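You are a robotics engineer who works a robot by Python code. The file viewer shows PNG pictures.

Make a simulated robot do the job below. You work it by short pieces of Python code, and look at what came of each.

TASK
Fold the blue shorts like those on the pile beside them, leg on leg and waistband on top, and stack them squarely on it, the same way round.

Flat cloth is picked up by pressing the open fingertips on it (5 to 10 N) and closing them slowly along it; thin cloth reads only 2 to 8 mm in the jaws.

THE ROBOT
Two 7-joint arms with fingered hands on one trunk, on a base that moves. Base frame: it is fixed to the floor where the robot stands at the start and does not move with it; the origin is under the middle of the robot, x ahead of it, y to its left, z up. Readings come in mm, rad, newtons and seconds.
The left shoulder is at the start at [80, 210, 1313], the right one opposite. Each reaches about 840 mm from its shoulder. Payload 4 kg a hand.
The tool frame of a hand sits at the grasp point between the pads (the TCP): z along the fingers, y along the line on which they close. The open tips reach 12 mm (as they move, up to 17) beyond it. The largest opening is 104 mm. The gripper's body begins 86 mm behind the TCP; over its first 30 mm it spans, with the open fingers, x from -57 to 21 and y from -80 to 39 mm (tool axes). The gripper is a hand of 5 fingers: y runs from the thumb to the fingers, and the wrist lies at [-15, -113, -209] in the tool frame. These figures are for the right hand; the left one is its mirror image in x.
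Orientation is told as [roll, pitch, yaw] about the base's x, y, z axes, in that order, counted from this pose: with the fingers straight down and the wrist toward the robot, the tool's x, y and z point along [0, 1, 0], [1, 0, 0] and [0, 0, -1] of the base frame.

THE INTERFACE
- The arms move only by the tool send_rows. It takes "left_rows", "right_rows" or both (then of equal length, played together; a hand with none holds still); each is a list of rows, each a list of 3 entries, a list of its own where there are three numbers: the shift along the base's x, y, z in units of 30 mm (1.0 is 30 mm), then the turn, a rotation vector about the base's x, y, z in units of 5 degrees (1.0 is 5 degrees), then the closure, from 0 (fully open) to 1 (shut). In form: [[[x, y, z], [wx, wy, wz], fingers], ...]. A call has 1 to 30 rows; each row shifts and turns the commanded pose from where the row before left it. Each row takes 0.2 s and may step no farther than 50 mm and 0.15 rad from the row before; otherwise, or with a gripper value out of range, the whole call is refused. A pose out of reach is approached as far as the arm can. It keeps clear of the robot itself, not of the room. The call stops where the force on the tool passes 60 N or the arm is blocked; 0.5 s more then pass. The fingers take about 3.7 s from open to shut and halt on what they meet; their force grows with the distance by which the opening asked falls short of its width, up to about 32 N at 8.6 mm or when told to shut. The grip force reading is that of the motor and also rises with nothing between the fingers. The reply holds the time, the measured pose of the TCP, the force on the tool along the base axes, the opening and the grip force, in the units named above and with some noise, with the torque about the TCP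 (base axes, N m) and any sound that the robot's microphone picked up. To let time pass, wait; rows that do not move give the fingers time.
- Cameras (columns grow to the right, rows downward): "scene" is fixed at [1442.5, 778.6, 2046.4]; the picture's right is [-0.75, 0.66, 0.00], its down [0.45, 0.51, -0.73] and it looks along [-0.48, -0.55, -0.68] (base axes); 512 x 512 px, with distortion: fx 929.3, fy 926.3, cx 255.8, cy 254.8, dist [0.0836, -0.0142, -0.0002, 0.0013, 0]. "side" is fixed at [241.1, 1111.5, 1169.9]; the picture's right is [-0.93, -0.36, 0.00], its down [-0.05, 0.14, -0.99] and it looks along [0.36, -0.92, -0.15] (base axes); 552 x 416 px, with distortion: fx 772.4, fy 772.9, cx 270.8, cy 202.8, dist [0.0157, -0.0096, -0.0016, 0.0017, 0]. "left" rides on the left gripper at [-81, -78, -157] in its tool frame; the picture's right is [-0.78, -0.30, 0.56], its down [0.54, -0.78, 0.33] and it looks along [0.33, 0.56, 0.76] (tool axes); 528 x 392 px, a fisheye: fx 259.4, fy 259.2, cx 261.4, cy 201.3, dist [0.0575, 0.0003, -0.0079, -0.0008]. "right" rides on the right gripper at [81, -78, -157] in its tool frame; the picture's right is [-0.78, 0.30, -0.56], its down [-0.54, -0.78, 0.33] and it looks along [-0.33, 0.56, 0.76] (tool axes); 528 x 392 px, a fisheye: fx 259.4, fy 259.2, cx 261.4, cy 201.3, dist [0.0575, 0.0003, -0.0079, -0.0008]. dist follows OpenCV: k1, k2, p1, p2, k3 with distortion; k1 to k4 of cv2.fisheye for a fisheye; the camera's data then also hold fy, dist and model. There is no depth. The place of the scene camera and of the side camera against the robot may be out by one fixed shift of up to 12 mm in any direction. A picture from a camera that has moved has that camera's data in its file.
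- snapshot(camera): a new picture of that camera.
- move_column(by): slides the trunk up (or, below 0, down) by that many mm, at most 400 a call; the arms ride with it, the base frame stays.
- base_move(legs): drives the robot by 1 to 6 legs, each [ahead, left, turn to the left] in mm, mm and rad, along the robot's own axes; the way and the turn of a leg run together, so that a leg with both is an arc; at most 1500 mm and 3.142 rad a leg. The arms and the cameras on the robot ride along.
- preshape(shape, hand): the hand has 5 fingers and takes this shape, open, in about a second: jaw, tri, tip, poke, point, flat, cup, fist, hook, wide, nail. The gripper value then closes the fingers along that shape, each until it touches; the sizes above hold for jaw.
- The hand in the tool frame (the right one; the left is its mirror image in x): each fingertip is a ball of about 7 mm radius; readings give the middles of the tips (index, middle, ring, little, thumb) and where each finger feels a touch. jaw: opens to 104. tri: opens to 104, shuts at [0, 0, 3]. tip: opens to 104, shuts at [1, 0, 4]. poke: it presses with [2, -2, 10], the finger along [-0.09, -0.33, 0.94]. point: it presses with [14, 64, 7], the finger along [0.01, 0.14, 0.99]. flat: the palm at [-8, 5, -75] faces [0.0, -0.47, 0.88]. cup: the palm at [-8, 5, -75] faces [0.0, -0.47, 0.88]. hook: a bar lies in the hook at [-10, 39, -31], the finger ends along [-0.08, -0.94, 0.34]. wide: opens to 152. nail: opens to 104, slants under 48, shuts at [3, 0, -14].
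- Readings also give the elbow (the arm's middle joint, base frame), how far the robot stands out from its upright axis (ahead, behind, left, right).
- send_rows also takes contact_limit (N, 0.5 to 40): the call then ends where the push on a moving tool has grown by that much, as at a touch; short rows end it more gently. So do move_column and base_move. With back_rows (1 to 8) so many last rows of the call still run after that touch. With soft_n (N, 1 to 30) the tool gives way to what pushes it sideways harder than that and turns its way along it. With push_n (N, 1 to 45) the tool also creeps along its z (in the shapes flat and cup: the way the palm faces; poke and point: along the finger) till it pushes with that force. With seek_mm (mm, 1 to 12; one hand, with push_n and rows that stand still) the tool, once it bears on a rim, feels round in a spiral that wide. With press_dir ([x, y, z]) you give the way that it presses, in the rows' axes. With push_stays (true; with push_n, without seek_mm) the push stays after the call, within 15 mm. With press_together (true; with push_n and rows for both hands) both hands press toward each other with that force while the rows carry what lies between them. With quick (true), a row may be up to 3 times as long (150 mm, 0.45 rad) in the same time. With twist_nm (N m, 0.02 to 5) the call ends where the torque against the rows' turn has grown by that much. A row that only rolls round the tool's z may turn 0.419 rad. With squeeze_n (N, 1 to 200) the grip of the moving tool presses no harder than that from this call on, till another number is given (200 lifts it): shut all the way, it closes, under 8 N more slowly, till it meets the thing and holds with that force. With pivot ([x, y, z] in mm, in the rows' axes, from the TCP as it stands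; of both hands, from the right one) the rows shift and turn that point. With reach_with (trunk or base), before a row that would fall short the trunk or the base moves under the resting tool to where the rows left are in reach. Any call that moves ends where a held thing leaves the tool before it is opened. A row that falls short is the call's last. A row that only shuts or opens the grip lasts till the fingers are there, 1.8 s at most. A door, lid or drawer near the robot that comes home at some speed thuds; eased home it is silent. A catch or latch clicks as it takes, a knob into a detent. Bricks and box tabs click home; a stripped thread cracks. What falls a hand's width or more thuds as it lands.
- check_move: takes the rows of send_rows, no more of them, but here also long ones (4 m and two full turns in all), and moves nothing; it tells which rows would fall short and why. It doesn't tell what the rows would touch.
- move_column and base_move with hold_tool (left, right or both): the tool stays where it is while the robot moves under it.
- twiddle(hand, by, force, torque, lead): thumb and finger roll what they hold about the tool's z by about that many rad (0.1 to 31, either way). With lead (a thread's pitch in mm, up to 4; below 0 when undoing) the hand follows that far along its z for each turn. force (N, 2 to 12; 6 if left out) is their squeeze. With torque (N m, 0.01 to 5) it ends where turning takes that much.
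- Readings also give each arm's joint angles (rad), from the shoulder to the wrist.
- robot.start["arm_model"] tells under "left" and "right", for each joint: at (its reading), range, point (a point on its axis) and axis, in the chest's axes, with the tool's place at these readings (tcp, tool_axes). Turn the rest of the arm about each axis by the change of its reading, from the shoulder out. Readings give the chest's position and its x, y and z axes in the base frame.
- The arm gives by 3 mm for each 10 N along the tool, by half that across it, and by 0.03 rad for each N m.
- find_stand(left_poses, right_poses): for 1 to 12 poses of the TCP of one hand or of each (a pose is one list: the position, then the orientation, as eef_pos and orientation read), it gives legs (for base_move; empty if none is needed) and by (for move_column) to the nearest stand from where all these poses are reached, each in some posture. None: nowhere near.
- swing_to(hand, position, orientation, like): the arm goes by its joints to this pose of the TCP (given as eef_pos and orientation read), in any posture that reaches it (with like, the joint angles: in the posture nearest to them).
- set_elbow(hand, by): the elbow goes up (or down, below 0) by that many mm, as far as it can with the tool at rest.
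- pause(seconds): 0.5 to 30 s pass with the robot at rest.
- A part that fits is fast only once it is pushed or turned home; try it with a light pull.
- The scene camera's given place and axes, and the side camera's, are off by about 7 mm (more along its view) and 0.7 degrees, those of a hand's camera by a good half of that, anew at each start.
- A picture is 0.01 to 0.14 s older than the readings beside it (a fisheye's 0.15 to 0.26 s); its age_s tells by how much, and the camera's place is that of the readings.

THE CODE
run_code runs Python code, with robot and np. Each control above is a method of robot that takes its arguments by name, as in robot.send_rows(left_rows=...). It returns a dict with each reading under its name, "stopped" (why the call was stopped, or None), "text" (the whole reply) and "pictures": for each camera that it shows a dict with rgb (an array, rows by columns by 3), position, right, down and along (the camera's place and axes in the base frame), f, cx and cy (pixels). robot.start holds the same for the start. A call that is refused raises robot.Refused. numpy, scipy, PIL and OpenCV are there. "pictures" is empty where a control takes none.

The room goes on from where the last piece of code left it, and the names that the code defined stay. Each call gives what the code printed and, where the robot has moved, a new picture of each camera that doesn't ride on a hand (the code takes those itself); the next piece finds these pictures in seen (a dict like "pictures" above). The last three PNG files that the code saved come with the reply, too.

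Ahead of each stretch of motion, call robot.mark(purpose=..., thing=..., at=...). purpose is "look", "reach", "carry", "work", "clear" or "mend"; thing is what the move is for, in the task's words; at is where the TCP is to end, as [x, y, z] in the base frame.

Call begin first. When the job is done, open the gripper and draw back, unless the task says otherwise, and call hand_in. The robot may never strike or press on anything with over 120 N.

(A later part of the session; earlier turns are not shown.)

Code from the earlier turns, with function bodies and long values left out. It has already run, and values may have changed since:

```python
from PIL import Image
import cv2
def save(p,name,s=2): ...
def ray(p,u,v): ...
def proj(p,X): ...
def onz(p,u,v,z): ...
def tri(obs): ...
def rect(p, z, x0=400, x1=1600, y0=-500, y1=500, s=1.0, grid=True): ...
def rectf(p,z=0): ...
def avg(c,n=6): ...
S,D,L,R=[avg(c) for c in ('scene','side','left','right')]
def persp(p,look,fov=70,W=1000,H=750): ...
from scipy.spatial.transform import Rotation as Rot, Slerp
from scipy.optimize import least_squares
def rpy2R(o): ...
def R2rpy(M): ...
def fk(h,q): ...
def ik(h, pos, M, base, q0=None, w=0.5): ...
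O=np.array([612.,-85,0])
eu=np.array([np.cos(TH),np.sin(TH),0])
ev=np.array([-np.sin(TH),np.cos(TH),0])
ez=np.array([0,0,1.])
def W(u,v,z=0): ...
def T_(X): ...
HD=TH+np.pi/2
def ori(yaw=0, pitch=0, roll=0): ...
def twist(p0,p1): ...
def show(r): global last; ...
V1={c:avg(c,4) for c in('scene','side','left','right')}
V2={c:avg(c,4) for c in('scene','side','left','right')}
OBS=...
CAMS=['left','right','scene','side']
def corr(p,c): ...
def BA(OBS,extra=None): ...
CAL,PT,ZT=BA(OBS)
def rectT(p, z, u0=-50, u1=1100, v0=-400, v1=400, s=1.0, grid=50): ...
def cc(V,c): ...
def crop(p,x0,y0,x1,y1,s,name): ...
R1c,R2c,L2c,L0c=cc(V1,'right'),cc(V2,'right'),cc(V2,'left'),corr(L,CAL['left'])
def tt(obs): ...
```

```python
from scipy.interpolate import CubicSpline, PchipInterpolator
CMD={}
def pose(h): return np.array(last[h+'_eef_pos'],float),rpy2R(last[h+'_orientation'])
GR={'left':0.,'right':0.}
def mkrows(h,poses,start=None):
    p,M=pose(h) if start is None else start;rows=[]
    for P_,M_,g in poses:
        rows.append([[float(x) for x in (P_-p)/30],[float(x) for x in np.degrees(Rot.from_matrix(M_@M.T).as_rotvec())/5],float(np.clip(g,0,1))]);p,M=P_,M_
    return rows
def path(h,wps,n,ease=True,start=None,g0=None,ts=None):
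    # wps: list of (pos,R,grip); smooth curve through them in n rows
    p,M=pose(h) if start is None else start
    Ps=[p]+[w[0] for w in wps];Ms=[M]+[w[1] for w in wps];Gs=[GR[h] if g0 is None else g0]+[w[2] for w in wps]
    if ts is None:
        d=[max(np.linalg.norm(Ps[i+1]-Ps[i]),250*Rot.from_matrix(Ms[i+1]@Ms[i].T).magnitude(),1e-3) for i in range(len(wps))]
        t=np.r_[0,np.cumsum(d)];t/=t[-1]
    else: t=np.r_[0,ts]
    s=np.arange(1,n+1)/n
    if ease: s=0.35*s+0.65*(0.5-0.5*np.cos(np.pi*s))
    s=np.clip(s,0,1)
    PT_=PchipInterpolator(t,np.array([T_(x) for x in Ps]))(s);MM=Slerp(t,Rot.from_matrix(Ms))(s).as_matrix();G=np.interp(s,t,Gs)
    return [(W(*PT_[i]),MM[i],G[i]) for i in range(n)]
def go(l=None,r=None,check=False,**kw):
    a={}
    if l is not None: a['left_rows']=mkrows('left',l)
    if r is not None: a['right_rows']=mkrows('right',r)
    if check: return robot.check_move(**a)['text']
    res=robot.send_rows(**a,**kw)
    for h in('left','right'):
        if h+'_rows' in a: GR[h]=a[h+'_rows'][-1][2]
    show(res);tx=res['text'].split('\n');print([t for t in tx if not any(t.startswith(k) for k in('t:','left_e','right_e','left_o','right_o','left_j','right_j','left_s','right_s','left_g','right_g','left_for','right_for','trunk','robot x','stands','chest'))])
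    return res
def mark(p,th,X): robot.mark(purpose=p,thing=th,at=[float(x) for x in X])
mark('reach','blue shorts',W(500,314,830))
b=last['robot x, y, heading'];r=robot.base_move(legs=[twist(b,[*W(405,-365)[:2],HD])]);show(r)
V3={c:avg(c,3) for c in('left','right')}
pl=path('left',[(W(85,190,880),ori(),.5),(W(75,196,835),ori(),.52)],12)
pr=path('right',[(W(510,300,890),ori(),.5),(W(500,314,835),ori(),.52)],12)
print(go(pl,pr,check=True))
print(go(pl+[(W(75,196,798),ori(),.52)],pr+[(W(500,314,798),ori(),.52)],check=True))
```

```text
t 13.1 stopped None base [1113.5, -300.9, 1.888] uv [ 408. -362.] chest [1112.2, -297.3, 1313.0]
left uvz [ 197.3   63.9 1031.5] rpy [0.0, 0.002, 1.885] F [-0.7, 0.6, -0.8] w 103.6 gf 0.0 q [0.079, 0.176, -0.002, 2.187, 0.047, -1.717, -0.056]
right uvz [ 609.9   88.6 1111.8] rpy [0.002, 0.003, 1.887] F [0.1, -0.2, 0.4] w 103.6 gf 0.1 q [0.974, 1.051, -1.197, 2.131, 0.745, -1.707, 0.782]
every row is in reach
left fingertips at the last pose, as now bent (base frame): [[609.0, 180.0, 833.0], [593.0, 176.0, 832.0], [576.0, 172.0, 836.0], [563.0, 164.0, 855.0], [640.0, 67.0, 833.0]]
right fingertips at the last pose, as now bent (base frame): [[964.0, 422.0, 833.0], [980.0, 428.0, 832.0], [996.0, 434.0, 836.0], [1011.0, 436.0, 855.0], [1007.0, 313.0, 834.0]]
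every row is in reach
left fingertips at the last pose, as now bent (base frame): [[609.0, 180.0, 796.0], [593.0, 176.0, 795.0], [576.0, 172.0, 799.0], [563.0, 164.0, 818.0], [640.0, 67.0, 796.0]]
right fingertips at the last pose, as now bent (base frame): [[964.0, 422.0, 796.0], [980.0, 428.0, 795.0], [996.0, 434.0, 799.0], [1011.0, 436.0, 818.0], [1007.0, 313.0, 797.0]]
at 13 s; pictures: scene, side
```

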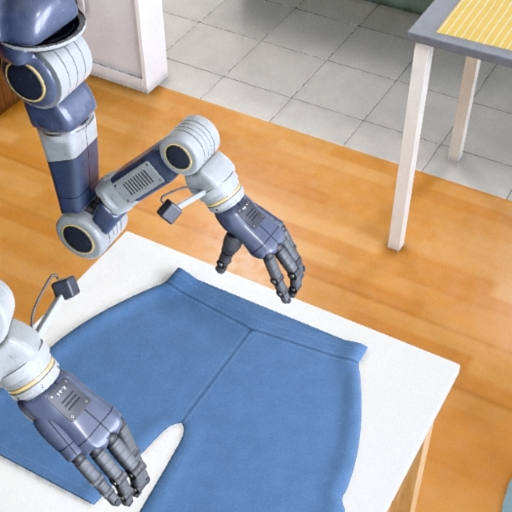

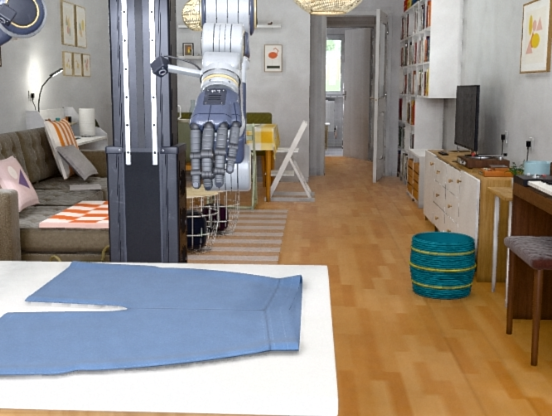

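```python
Z=790
for back in (220,280):
  for pit in (20,35):
    def sh(u,v,z): return W(u,v+back,z)
    l=[(W(75,196,835),ori(),.5),(W(75,172,798),ori(),.5),(W(75,160,850),ori(),.5),(W(75,10+back/2,885),ori(0,pit/3),.5),(sh(75,-140,845),ori(0,pit*.8),.5),(sh(75,-152,815),ori(0,pit),.5),(sh(75,-210,850),ori(0,pit),.5)]
    r_=[(W(500,314,835),ori(),.5),(W(500,290,798),ori(),.5),(W(500,250,920),ori(),.5),(W(497,10+back/2,1005),ori(0,pit/3),.5),(sh(500,-220,920),ori(0,pit*.8),.5),(sh(502,-268,815),ori(0,pit),.5),(sh(502,-325,850),ori(0,pit),.5)]
    print(back,pit,go(l,r_,check=True).split('left fingertips')[0])
    b=(*W(408,-362)[:2],HD,1313)
    for h,ws in(('left',l),('right',r_)):
        q=np.array(last[h+'_joint angles'])
        for w in ws:
            q,e,pts=ik(h,w[0],w[1],b,q)
        print('  ',h,q.round(2),round(e,1),T_(pts[3]).round(),T_(pts[5]).round())
Image.fromarray(rectT(cc(V3,'right'),812,550,1100,-100,400,2)).save('b.png')
```

```text
220 20 right hand would fall short: row 6 (row 6: the arm would meet the robot's body; short by 10.0 mm and 0.0 rad; another posture of the arm reaches the last pose; with reach_with the robot looks for a place from which the rows are in reach)

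   left [ 0.42 -0.37  0.29  1.75  1.01 -0.77 -1.18] 0.0 [ 254. -396. 1040.] [  60. -168. 1008.]
   right [ 0.13  0.81 -2.52  1.85 -0.07 -1.96  2.4 ] 36.9 [ 659.  -59. 1119.] [ 464. -267. 1022.]
220 35 every row is in reach

   left [ 0.56 -0.4   0.27  1.59  1.59 -0.8  -1.78] 0.0 [ 274. -395. 1044.] [  60. -203.  956.]
   right [ 0.34  0.55 -2.52  1.62 -0.53 -1.96  2.17] 59.3 [ 686. -126. 1067.] [ 446. -280.  970.]
280 20 every row is in reach

   left [ 0.4  -0.2   0.21  1.65  0.85 -0.73 -1.03] 0.0 [ 232. -355. 1023.] [  60. -108. 1008.]
   right [ 0.52  0.82 -2.52  1.84 -0.32 -1.7   2.11] 25.3 [ 741.  -90. 1120.] [ 483. -208. 1020.]
280 35 every row is in reach

   left [ 0.44 -0.26  0.23  1.52  1.52 -0.65 -1.67] 0.0 [ 243. -370. 1029.] [  60. -143.  956.]
   right [ 0.28  0.69 -2.52  1.62 -0.44 -1.96  2.26] 39.1 [ 685.  -93. 1092.] [ 459. -245.  965.]
at 13 s; pictures: scene, side, b.png
```

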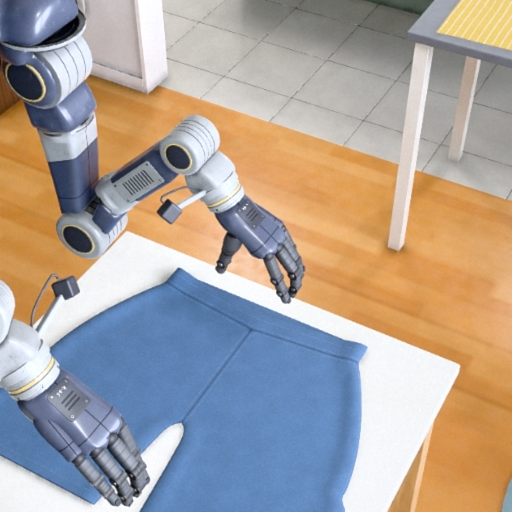

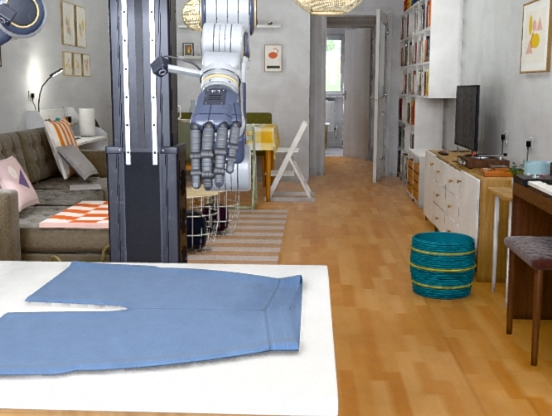

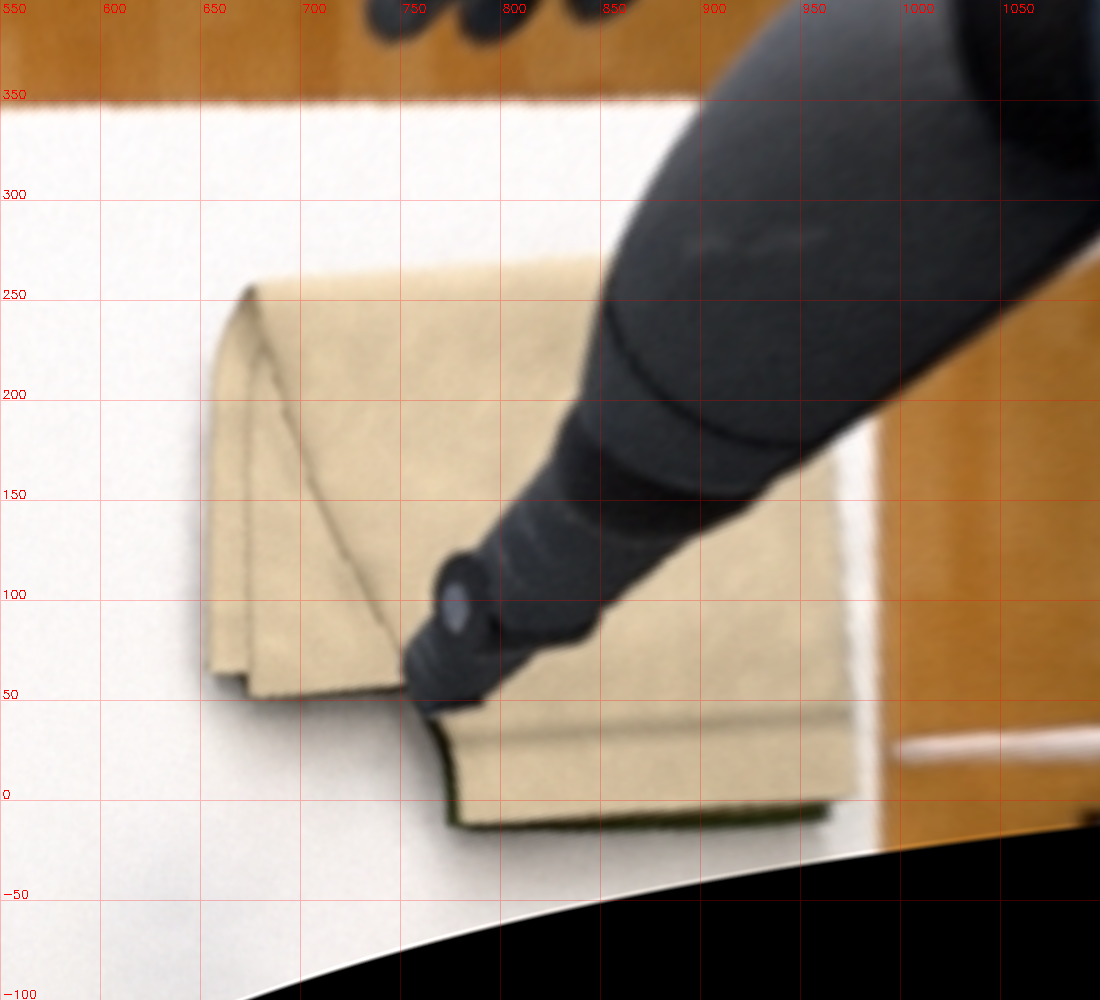

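```python
r=go(pl,pr)
V4={c:avg(c,3) for c in('left','right')}
def tips(h):
    p,M=pose(h);return np.array([T_(p+M@np.array(t)) for t in last[h+'_fingertips']]).round(1)
print(tips('left'));print(tips('right'))
def drawpts(p,pts,s=2,col=(255,0,0)):
    im=cv2.resize(p['rgb'],None,fx=s,fy=s,interpolation=cv2.INTER_CUBIC)
    for X in pts:
        u,v=proj(p,np.array([X]))[0];cv2.circle(im,(int((u+.5)*s),int((v+.5)*s)),3,col,-1)
    return im
for h,n in(('left','l'),('right','r')):
    tp=tips(h);Image.fromarray(drawpts(cc(V4,h),[W(*t) for t in tp]+[W(t[0],t[1],792) for t in tp]+list(PT.values()))).save(n+'.png')
```

```text
t 16.6 stopped None base [1113.5, -301.0, 1.888] uv [ 408. -363.] chest [1111.1, -297.0, 1312.7]
left uvz [ 74.4 195.1 834.9] rpy [0.0, 0.002, 1.885] F [-0.8, -1.2, -0.6] w 49.4 gf 0.1 q [0.284, 0.358, 0.126, 1.22, 0.244, -0.986, -0.49]
right uvz [499.7 312.8 835.9] rpy [0.002, 0.002, 1.885] F [-0.1, -2.1, 1.4] w 49.4 gf 0.1 q [0.126, 0.948, -1.255, 0.632, 0.489, -0.716, 0.78]
['left_moment: [0.16, -0.19, -0.06]', 'left_fingertips: [[-6.3, 32.4, 4.3], [11.3, 31.8, 4.5], [26.7, 32.4, 0.4], [43.1, 33.3, -12.1], [0.1, -32.9, 2.4]]', 'right_moment: [0.12, -0.03, -0.01]', 'right_fingertips: [[6.4, 32.0, 4.0], [-11.8, 32.0, 4.0], [-27.1, 33.4, -0.4], [-42.0, 35.0, -11.5], [0.1, -32.1, 3.4]]', "left joints allow a turn about the tool's z of: [1.396, -2.269]", "right joints allow a turn about the tool's z of: [0.698, -0.349]"]
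[[ 80.9 227.5 830.5]
 [ 63.3 226.9 830.3]
 [ 47.9 227.6 834.4]
 [ 31.5 228.6 846.9]
 [ 74.2 162.2 832.6]]
[[493.5 344.8 831.8]
 [511.7 344.8 831.8]
 [527.  346.1 836.2]
 [541.9 347.6 847.2]
 [499.4 280.7 832.6]]
at 17 s; pictures: scene, side, l.png, r.png
```

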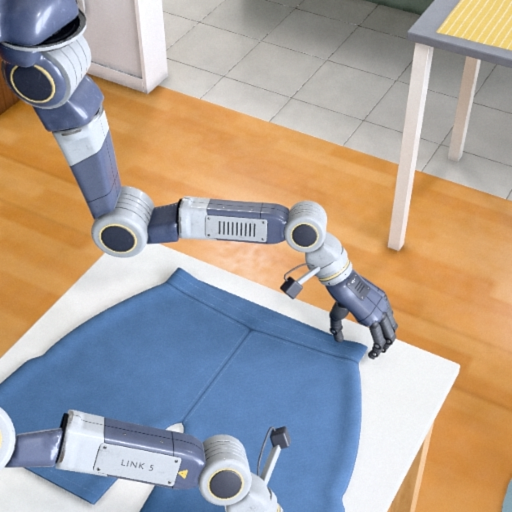

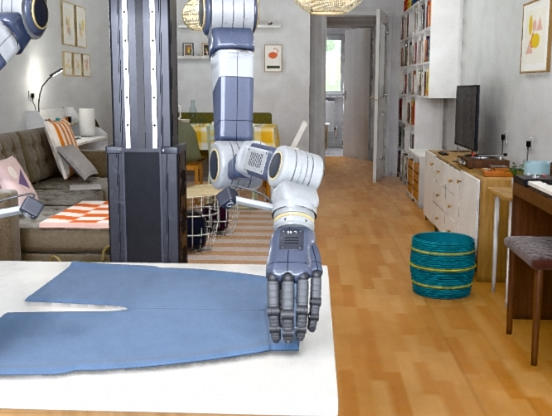

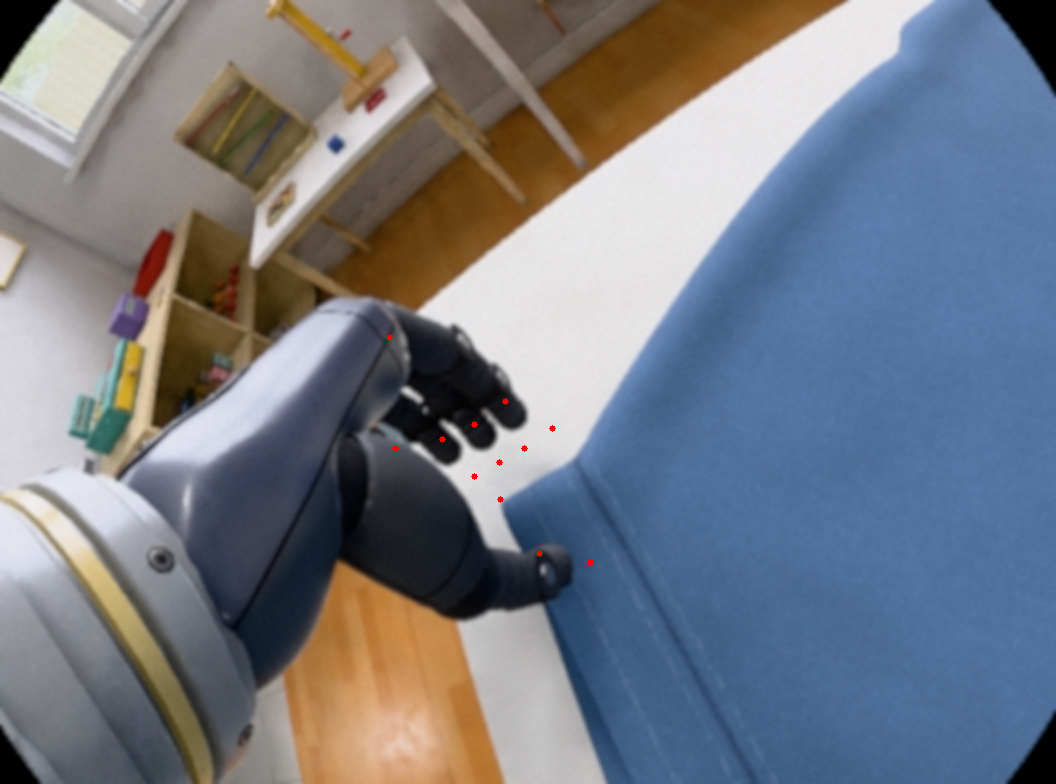

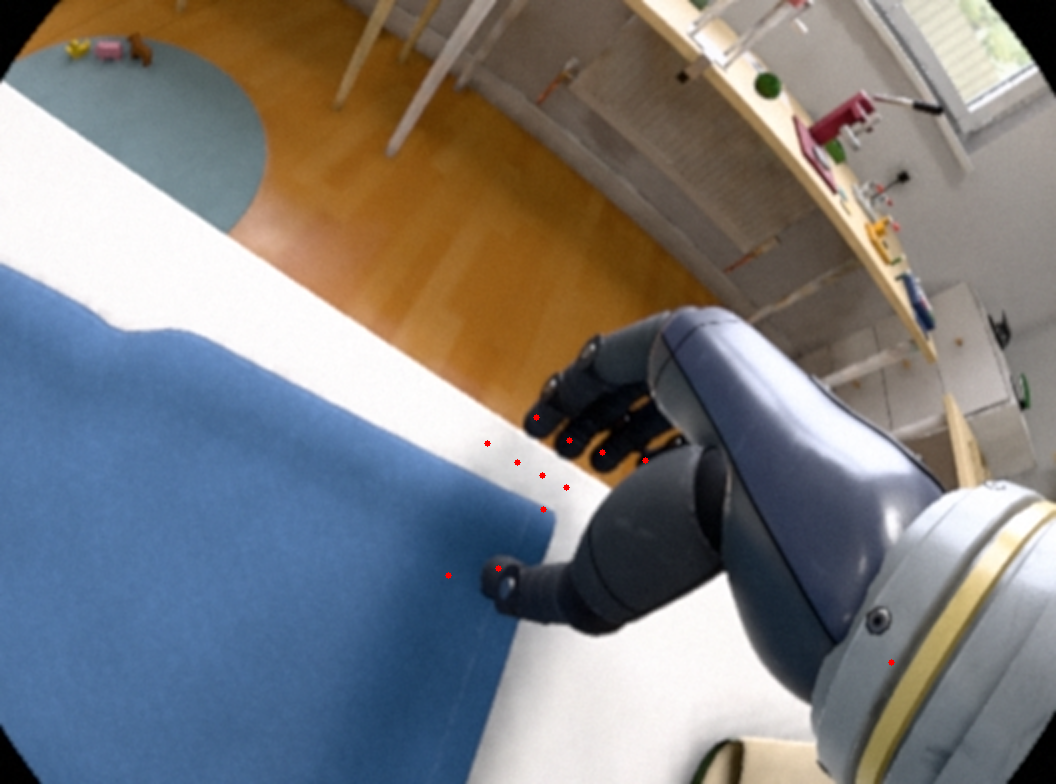

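```python
OBS+= [('left',V4['left'],3,dict(A=(503,509))),('right',V4['right'],3,dict(LO=(555,516)))]
FT={'left':([0,1,2,4],[(513,415),(481,435),(448,451),(556,568)]),'right':([0,1,2,4],[(538,423),(570,444),(604,457),(497,577)])}
known={}
for h in FT:
    tp=tips(h);ob={}
    for i,px in zip(*FT[h]): ob[f'f{h}{i}']=px;known[f'f{h}{i}']=W(*tp[i])
    OBS.append((h,V4[h],3,ob))
def extra(X,zt): return [e for k in known for e in (X[k]-known[k])/1.0]
CAL,PT,ZT=BA(OBS,extra)
for k,v in PT.items():
    if k[0]!='f': print(k,T_(v).round(1))
mark('reach','blue shorts',W(500,312,801))
r=go(path('left',[(W(75,194,808),ori(),.52)],4),path('right',[(W(502,313,808),ori(),.52)],4))
still=lambda h,n,g=None:[[[0,0,0],[0,0,0],GR[h] if g is None else g]]*n
r=robot.send_rows(left_rows=still('left',6),right_rows=still('right',6),push_n=6);show(r);print(r['text'])
```

```text
rms 0.9245972527307311 table z 797.6601412112537
[[  2.1   0.9  -6.5 -13.    6.7  -6.7]
 [ -5.2   0.3  -3.6   4.1  -0.   -2.1]
 [ -1.7  -0.2   3.3 -14.7   7.9   2. ]
 [ -5.   -9.8   9.   -6.7  -8.7   0.6]]
A [ 48.6 204.2 806.8]
B [  51.4 -183.3  812.7]
C [339.6  12.  803.7]
J [111.1   9.7 805.5]
LI [528.4  51.4 802.4]
LO [527.3 323.6 809.7]
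RI [527.5 -21.  804.3]
RO [ 531.3 -300.   810.2]
TFL [1001.1  369.2  797.7]
TFR [1010.2 -341.   797.7]
TNL [ -2.  356.3 798.1]
TNR [   3.9 -340.2  797.1]
t 17.9 stopped None base [1113.5, -301.0, 1.888] uv [ 408. -363.] chest [1112.2, -299.2, 1313.0]
left uvz [ 75.2 194.1 813.2] rpy [0.0, 0.002, 1.895] F [0.2, -0.4, 7.8] w 49.6 gf 0.0 q [0.283, 0.356, 0.127, 1.145, 0.248, -0.911, -0.497]
right uvz [501.4 312.7 812.4] rpy [-0.005, 0.002, 1.895] F [-0.3, 0.2, 10.7] w 49.6 gf 0.1 q [0.061, 0.937, -1.234, 0.501, 0.51, -0.625, 0.745]
['left_moment: [-0.29, -0.15, 0.05]', 'left_fingertips: [[-6.3, 32.4, 4.3], [11.3, 31.8, 4.5], [26.7, 32.4, 0.4], [43.1, 33.3, -12.1], [0.5, -31.8, 3.9]]', 'right_moment: [-0.57, -0.24, 0.11]', 'right_fingertips: [[6.4, 32.0, 4.0], [-11.8, 32.0, 4.0], [-27.1, 33.4, -0.4], [-42.0, 35.0, -11.5], [0.1, -32.1, 3.4]]', "left joints allow a turn about the tool's z of: [1.396, -2.094]", "right joints allow a turn about the tool's z of: [0.524, -0.175]"]
t 19.3 stopped None base [1113.5, -301.0, 1.888] uv [ 408. -363.] chest [1111.8, -298.2, 1312.8]
left uvz [ 75.3 194.4 813.3] rpy [0.002, 0.004, 1.895] F [-0.4, 0.3, 7.0] w 50.0 gf 0.0 q [0.281, 0.354, 0.126, 1.148, 0.246, -0.915, -0.496]
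right uvz [501.5 312.8 813. ] rpy [0.0, 0.002, 1.895] F [-0.2, -1.9, 4.6] w 49.6 gf 0.0 q [0.073, 0.932, -1.234, 0.518, 0.504, -0.628, 0.749]
t: 19.3
left_eef_pos: [622.5, 123.2, 813.3]
left_orientation: [0.002, 0.004, 1.895]
left_force: [-0.4, 0.3, 7.0]
left_mean force: [-0.24, 0.58, 6.11]
left_moment: [-0.31, -0.15, 0.07]
left_grip_width: 50.0
left_grip_force: 0.0
left_shape: jaw
left_fingertips: [[-6.3, 32.4, 4.3], [11.3, 31.8, 4.5], [26.7, 32.4, 0.4], [43.1, 33.3, -12.1], [-0.1, -33.0, 2.3]]
left_joint angles: [0.281, 0.354, 0.126, 1.148, 0.246, -0.915, -0.496]
left_elbow: [842.0, -217.0, 1024.9]
right_eef_pos: [989.9, 369.4, 813.0]
right_orientation: [0.0, 0.002, 1.895]
right_force: [-0.2, -1.9, 4.6]
right_mean force: [-0.02, -1.08, 7.3]
right_moment: [-0.17, -0.09, -0.02]
right_grip_width: 49.6
right_grip_force: 0.0
right_shape: jaw
right_fingertips: [[6.4, 32.0, 4.0], [-11.8, 32.0, 4.0], [-27.1, 33.4, -0.4], [-42.0, 35.0, -11.5], [0.1, -32.1, 3.4]]
right_joint angles: [0.073, 0.932, -1.234, 0.518, 0.504, -0.628, 0.749]
right_elbow: [1249.0, 75.0, 1129.0]
left joints allow a turn about the tool's z of: [1.396, -2.094]
right joints allow a turn about the tool's z of: [0.524, -0.175]
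trunk travel left (down, up): [-688.0, 152.0]
robot x, y, heading: [1113.5, -301.0, 1.888]
stands out: [740.0, 270.0, 400.0, 320.0]
chest position: [1111.8, -298.2, 1312.8]
chest axes: [[-0.3099, 0.9508, -0.0019], [-0.9508, -0.3099, -0.0001], [-0.0007, 0.0018, 1.0]]
at 19 s; pictures: scene, side
```

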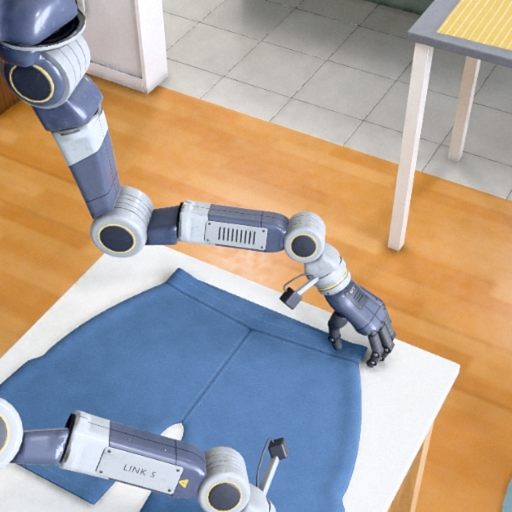

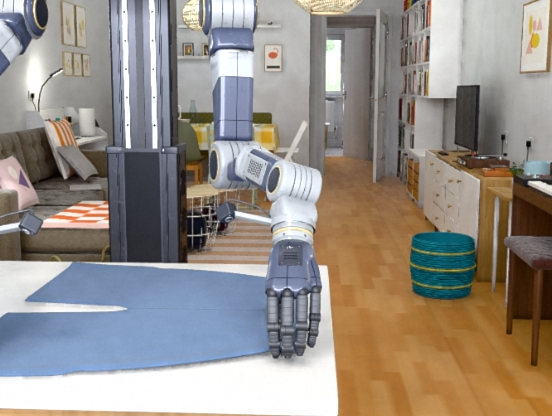

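```python
V5={c:avg(c,2) for c in('left','right')}
n=12
def closerows(h,n,shift,g1=1.0):
    g0=GR[h];rows=[[[float(x) for x in shift/n/30],[0,0,0],float(g0+(g1-g0)*(i+1)/n)] for i in range(n)]
    return rows+still(h,3,g1)
mark('work','blue shorts',W(502,292,813))
r=robot.send_rows(left_rows=closerows('left',n,-20*ev),right_rows=closerows('right',n,-20*ev),push_n=6);GR['left']=GR['right']=1.;show(r);print(r['text'])
V6={c:avg(c,2) for c in('left','right')}
def two(Va,Vb,h,name,box):
    x0,y0,x1,y1=box
    save(np.hstack([Va[h]['rgb'][y0:y1,x0:x1],Vb[h]['rgb'][y0:y1,x0:x1]]),name,3)
two(V5,V6,'left','l.png',(170,140,380,360));two(V5,V6,'right','r.png',(150,140,360,360))
```

```text
t 22.8 stopped None base [1113.5, -301.0, 1.886] uv [ 408. -363.] chest [1112.4, -298.5, 1312.8]
left uvz [ 75.6 175.7 812.3] rpy [-0.004, -0.01, 1.894] F [2.9, 0.8, 7.0] w 7.0 gf 32.4 q [0.293, 0.288, 0.133, 1.223, 0.278, -0.916, -0.524]
right uvz [502.1 293.6 812.6] rpy [0.0, -0.007, 1.895] F [-1.6, 1.6, 5.7] w 7.0 gf 32.2 q [0.157, 0.878, -1.262, 0.67, 0.403, -0.682, 0.826]
t: 22.8
left_eef_pos: [628.6, 105.5, 812.3]
left_orientation: [-0.004, -0.01, 1.894]
left_force: [2.9, 0.8, 7.0]
left_mean force: [0.14, 0.59, 6.04]
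left_moment: [0.02, -0.12, -0.1]
left_grip_width: 7.0
left_grip_force: 32.4
left_shape: jaw
left_fingertips: [[-3.9, 14.8, 3.3], [10.6, 11.1, 3.6], [26.9, 4.5, 0.3], [42.9, 7.2, -12.4], [-2.8, 1.1, -2.0]]
left_touch: [[-8.4, 15.7, 11.8], -, -, -, -]
left_joint angles: [0.293, 0.288, 0.133, 1.223, 0.278, -0.916, -0.524]
left_elbow: [853.0, -234.0, 1020.0]
right_eef_pos: [996.5, 351.4, 812.6]
right_orientation: [0.0, -0.007, 1.895]
right_force: [-1.6, 1.6, 5.7]
right_mean force: [-1.29, 1.54, 6.19]
right_moment: [-0.08, -0.06, 0.03]
right_grip_width: 7.0
right_grip_force: 32.2
right_shape: jaw
right_fingertips: [[3.7, 13.5, 3.9], [-11.0, 9.0, 1.9], [-26.8, 4.9, 0.3], [-42.9, 7.7, -12.4], [2.5, -0.1, -1.1]]
right_joint angles: [0.157, 0.878, -1.262, 0.67, 0.403, -0.682, 0.826]
right_elbow: [1271.0, 68.0, 1117.0]
left joints allow a turn about the tool's z of: [1.396, -2.269]
right joints allow a turn about the tool's z of: [0.698, -0.349]
trunk travel left (down, up): [-688.0, 152.0]
robot x, y, heading: [1113.5, -301.0, 1.886]
stands out: [710.0, 270.0, 400.0, 340.0]
chest position: [1112.4, -298.5, 1312.8]
chest axes: [[-0.3098, 0.9508, -0.0014], [-0.9508, -0.3098, 0.0002], [-0.0002, 0.0014, 1.0]]
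at 23 s; pictures: scene, side, l.png, r.png
```

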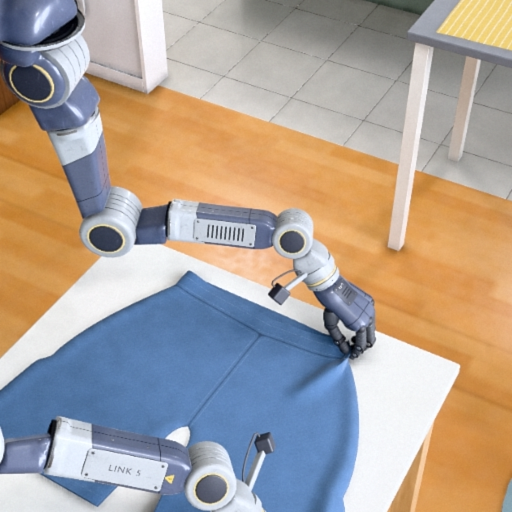

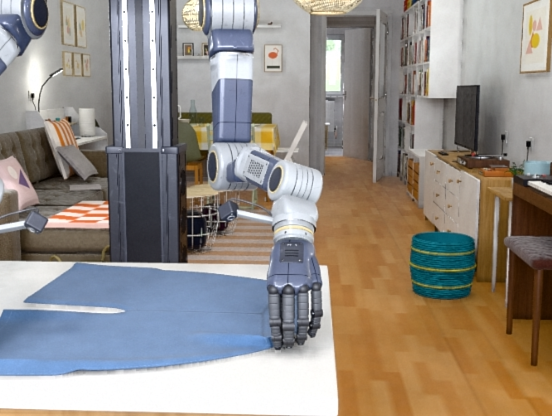

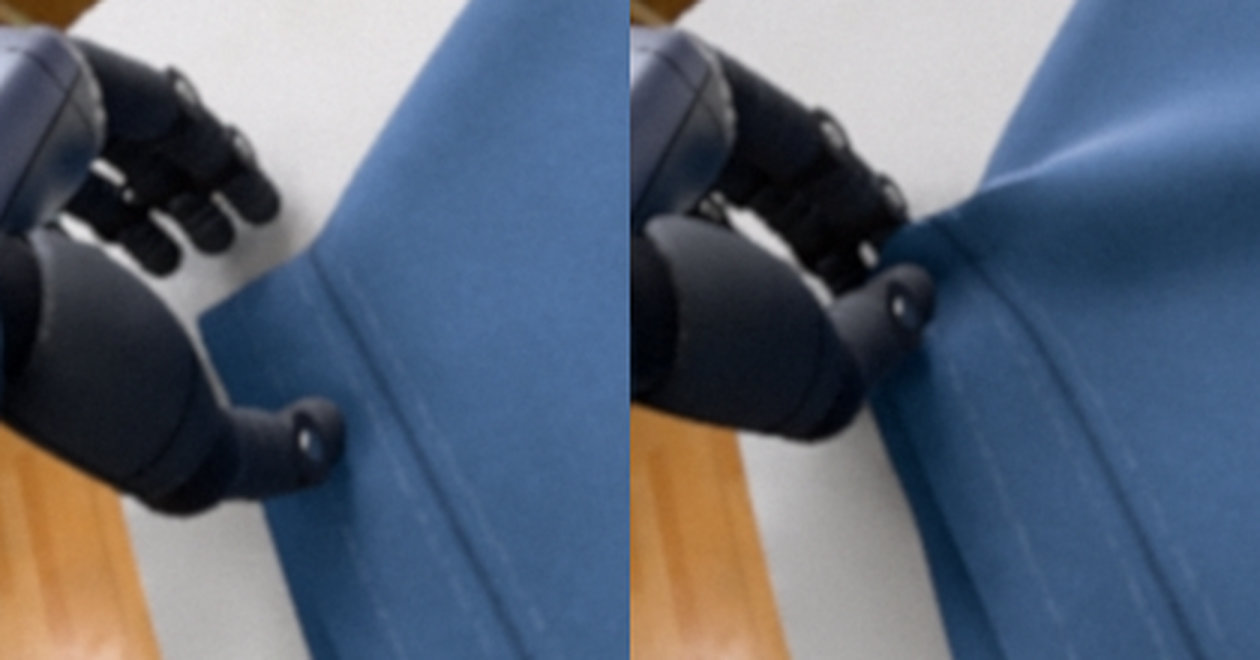

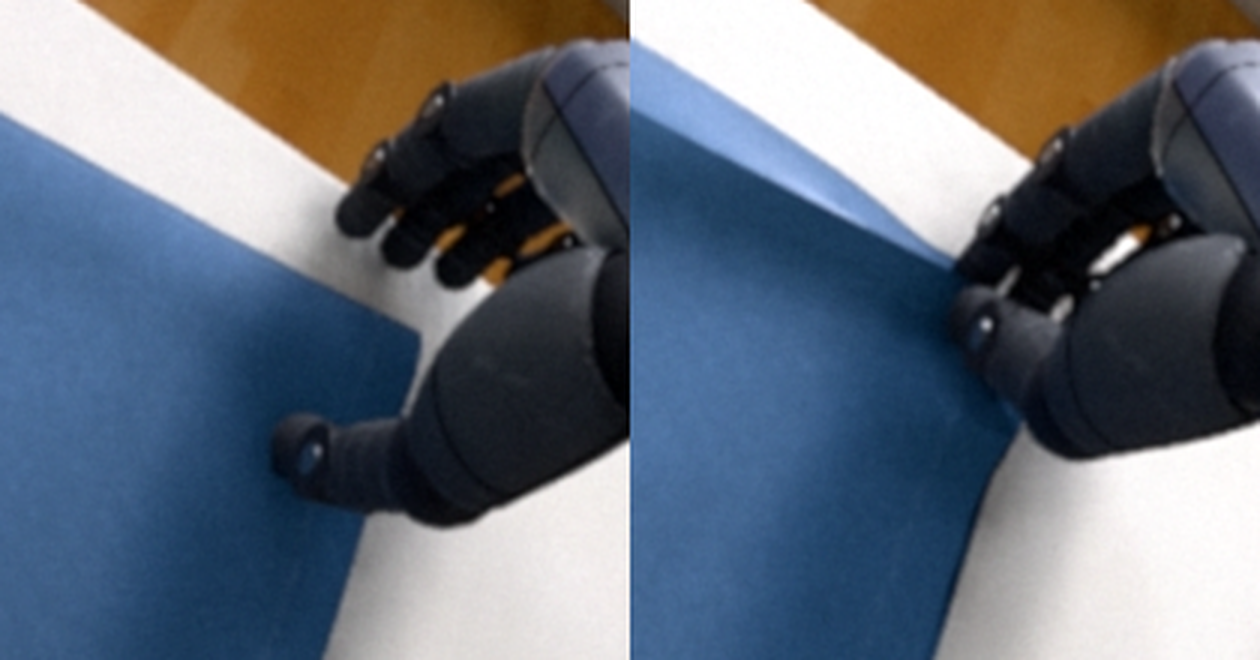

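```python
ZT=800.5
def extra(X,zt): return [e for k in known for e in (X[k]-known[k])/1.0]+[(zt-800.5)/0.7]
CAL,PT,_=BA(OBS,extra)
def snapall(n=3): return {c:avg(c,n) for c in('scene','side','left','right')}
V6=snapall()
Image.fromarray(np.hstack([rectT(corr(S,CAL['scene']),808,0,600,-380,380,1),rectT(cc(V6,'scene'),808,0,600,-380,380,1)])).save('a.png')
save(V6['left'],'l.png');save(V6['right'],'r.png')
for k,v in PT.items():
    if k[0]!='f': print(k,T_(v).round(1))
```

```text
rms 0.9294670147799965 table z 800.106761609224
[[  1.9   0.9  -7.  -12.    6.2  -7.4]
 [ -5.2   0.5  -3.9   5.3   0.4  -1.5]
 [ -2.   -0.1   3.3 -14.1   8.1   1.9]
 [ -5.3  -9.4   9.2  -5.4  -8.5   0.6]]
A [ 48.8 204.1 807.8]
B [  51.6 -183.2  813.8]
C [339.7  12.1 805.1]
J [111.2   9.7 806.7]
LI [528.2  51.4 803.9]
LO [526.5 323.  811.4]
RI [527.3 -21.  805.7]
RO [ 531.  -299.2  812. ]
TFL [1000.2  369.1  800.1]
TFR [1009.5 -340.6  800.1]
TNL [ -1.8 356.1 800.2]
TNR [   4.  -339.8  799. ]
at 23 s; pictures: a.png, l.png, r.png
```

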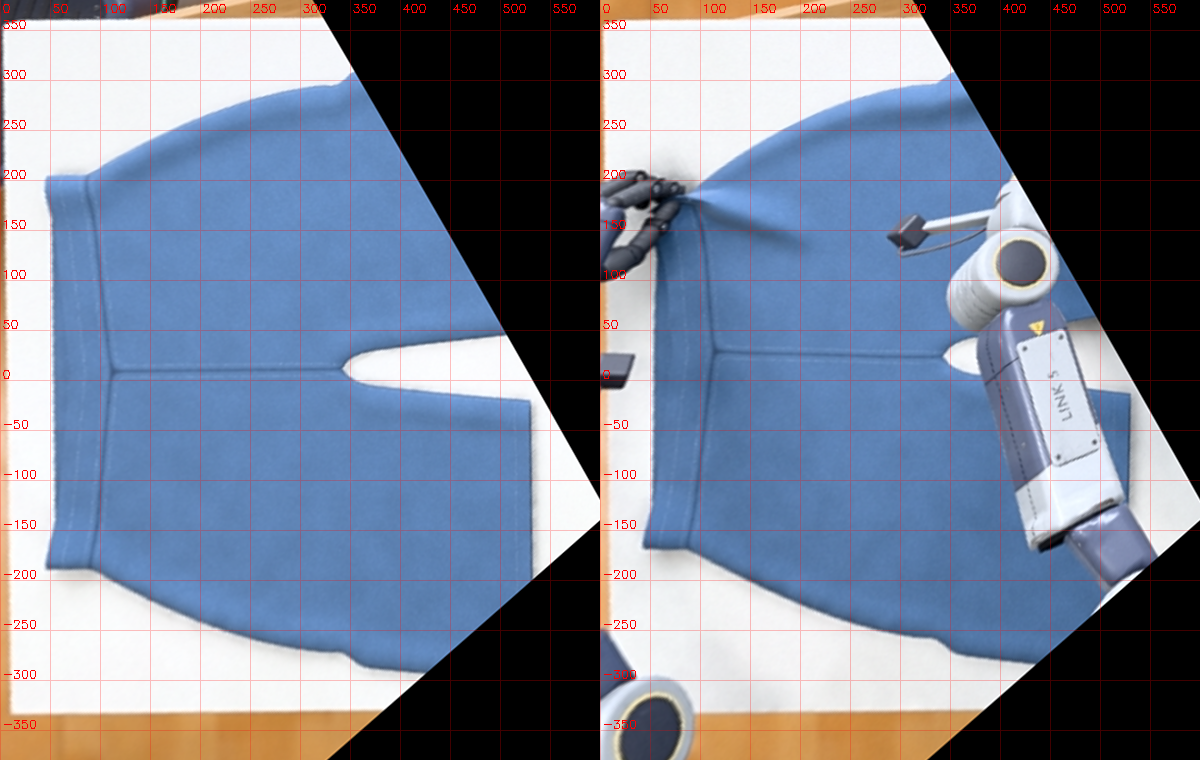

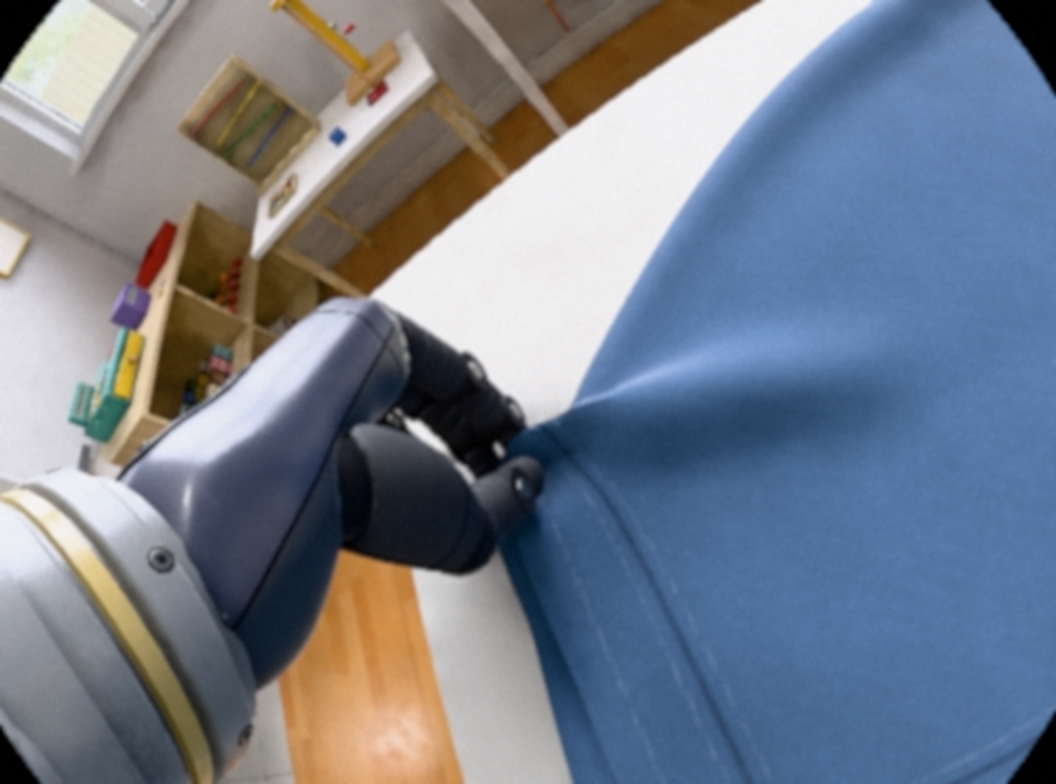

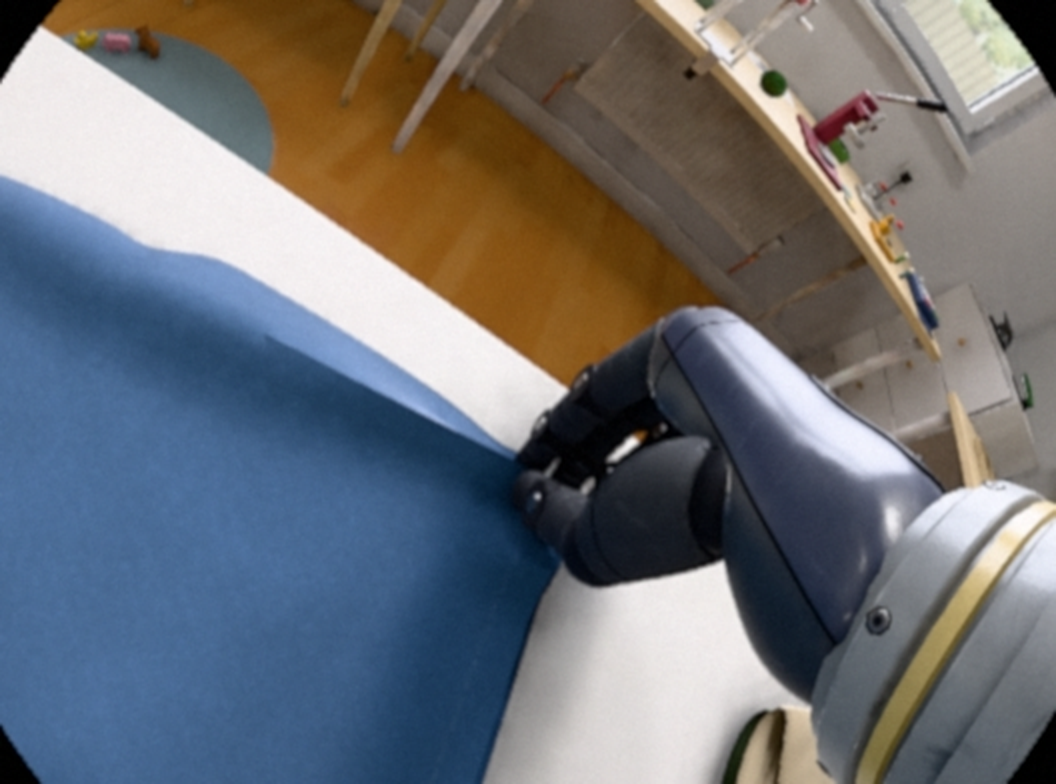

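```python
def arc(h,a0,a1,n,u0,u1,vc,r0,r1,p0,p1,zc=803,ease=True,g=1.):
    s=np.arange(1,n+1)/n
    if ease: s=0.35*s+0.65*(0.5-0.5*np.cos(np.pi*s))
    out=[]
    for t in s:
        a=np.radians(a0+(a1-a0)*t);rr=r0+(r1-r0)*t
        out.append((W(u0+(u1-u0)*t,vc+rr*np.cos(a),zc+rr*np.sin(a)),ori(0,p0+(p1-p0)*t),g))
    return out
pl=arc('left',4,58,12,76,78,29,147,143,0,8);pr=arc('right',2.2,58,12,502,500,22,272,262,0,8)
print(go(pl,pr,check=True).split('\n')[0])
mark('work','left leg of the blue shorts',pr[-1][0])
r=go(pl,pr)
V7=snapall(2);save(V7['left'],'l.png');save(V7['right'],'r.png')
```

```text
every row is in reach
t 25.7 stopped None base [1113.5, -301.0, 1.888] uv [ 408. -363.] chest [1111.7, -297.9, 1313.8]
left uvz [ 77.7 102.9 918.6] rpy [0.0, -0.131, 1.89] F [-0.2, 0.9, -2.6] w 6.0 gf 31.3 q [0.342, 0.044, 0.178, 1.796, 0.38, -1.159, -0.548]
right uvz [ 499.6  159.8 1021.8] rpy [-0.002, -0.131, 1.887] F [-1.0, -0.5, -0.8] w 1.2 gf 32.0 q [0.614, 0.824, -1.37, 1.836, 0.215, -1.45, 0.948]
['left_moment: [0.1, 0.02, -0.04]', 'left_fingertips: [[-3.9, 14.5, 4.9], [12.2, 9.6, 3.3], [26.9, 4.5, 0.3], [42.4, 7.2, -12.4], [-2.9, 2.8, -1.2]]', 'right_moment: [0.08, -0.12, -0.1]', 'right_fingertips: [[7.8, 13.2, 5.0], [-12.3, 6.7, 3.2], [-27.9, 3.3, -0.1], [-41.4, 5.7, -12.0], [1.8, 1.8, -0.9]]', "left joints allow a turn about the tool's z of: [3.316, -3.84]", "right joints allow a turn about the tool's z of: [0.873, -3.84]"]
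at 27 s; pictures: scene, side, l.png, r.png
```

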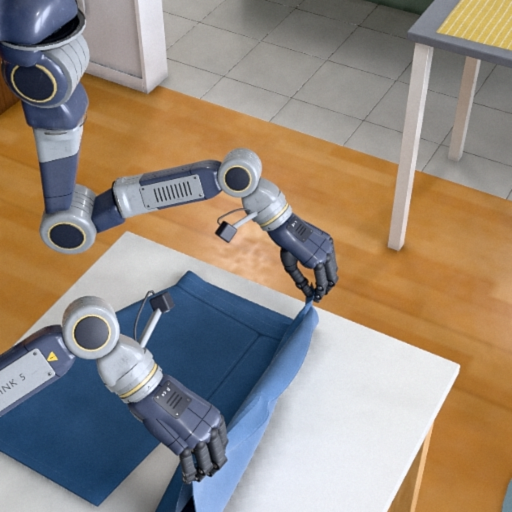

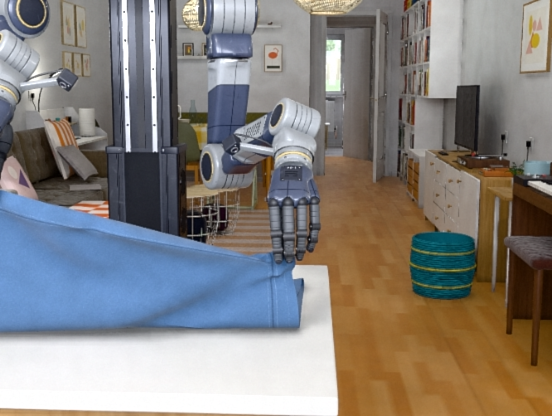

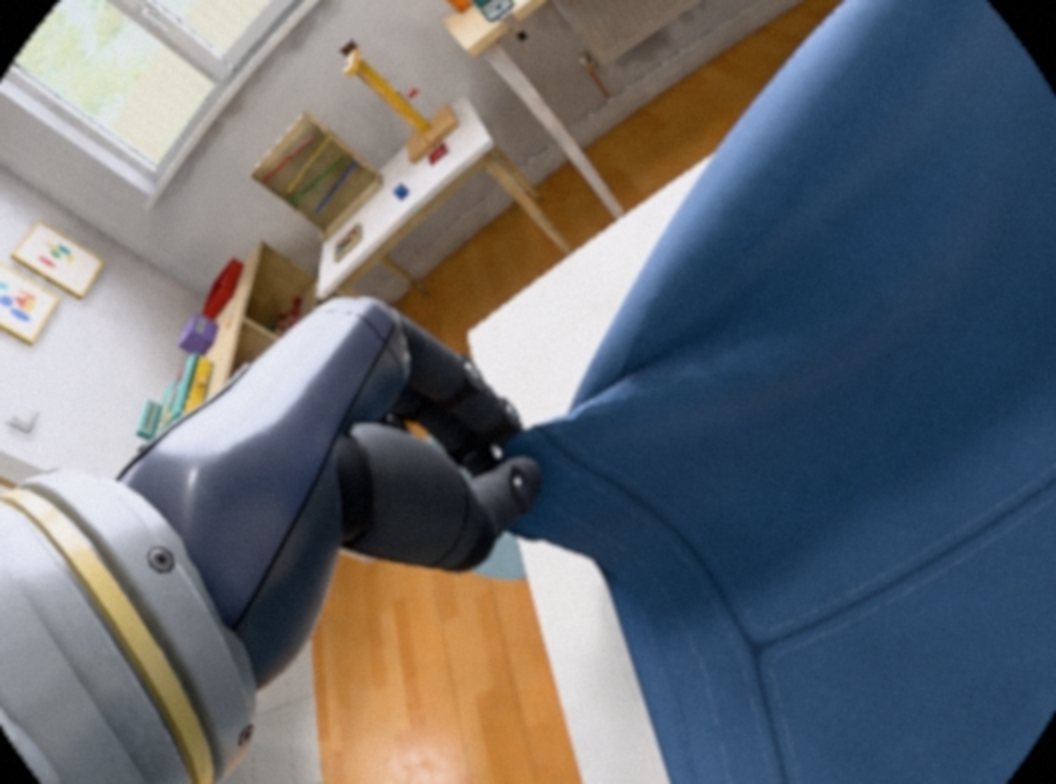

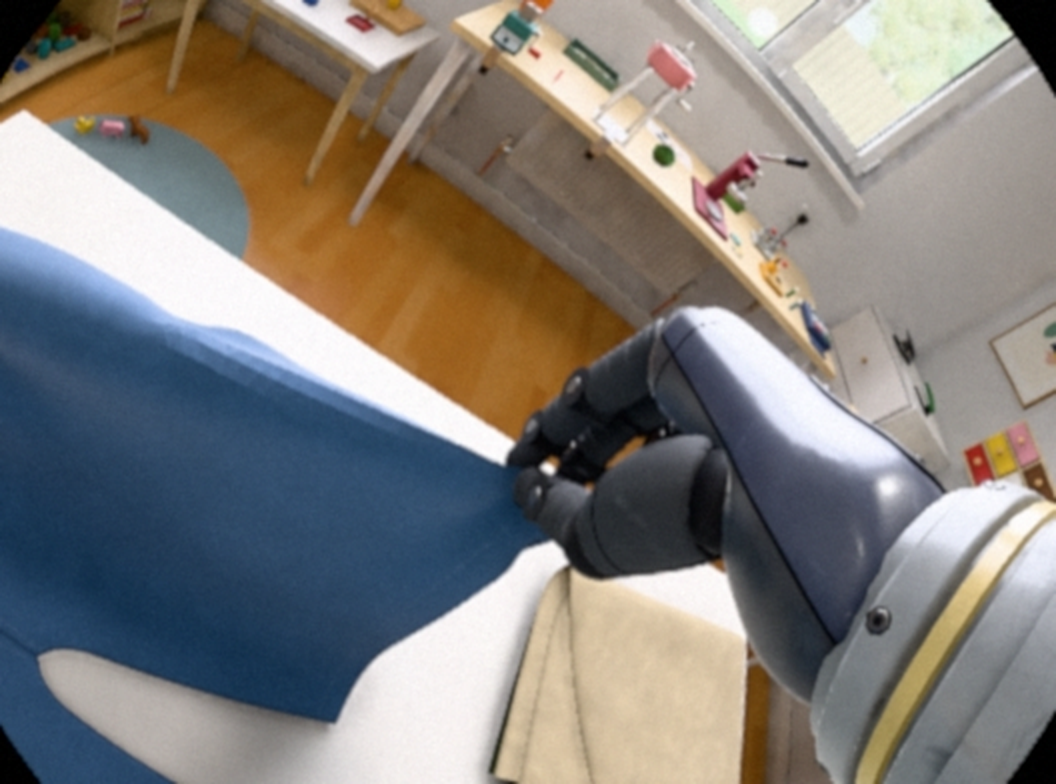

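```python
r=robot.base_move(legs=[[-255,0,0]],hold_tool='both');show(r);print(r['text'][-200:])
V8=snapall(2);save(V8['left'],'l.png');save(V8['right'],'r.png')
Image.fromarray(rectT(cc(V8,'scene'),808,0,600,-380,380,1.3)).save('a.png')
pl=arc('left',57,150,18,77,76,29,140,146,8,25);pr=arc('right',58,160,18,500,502,22,259,266,8,25)
print(go(pl,pr,check=True).split('\n')[0])
```

```text
t 32.7 stopped None base [1191.8, -548.0, 1.88] uv [ 405. -622.] chest [1190.1, -539.9, 1313.0]
left uvz [ 77.6 101.5 918.1] rpy [0.0, -0.131, 1.89] F [1.2, 0.9, -0.2] w 6.0 gf 32.4 q [0.234, 0.852, 0.096, 0.696, 0.211, -0.808, -0.408]
right uvz [ 499.5  159.  1021.9] rpy [-0.005, -0.138, 1.888] F [-0.5, -2.0, -0.8] w 1.2 gf 31.9 q [0.033, 1.265, -1.042, 0.51, 0.581, -0.836, 0.553]
g: [1191.8, -548.0, 1.88]
stands out: [820.0, 270.0, 400.0, 310.0]
chest position: [1190.1, -539.9, 1313.0]
chest axes: [[-0.3097, 0.9508, -0.004], [-0.9508, -0.3097, -0.0005], [-0.0017, 0.0036, 1.0]]
every row is in reach
at 33 s; pictures: scene, side, l.png, r.png, a.png
```

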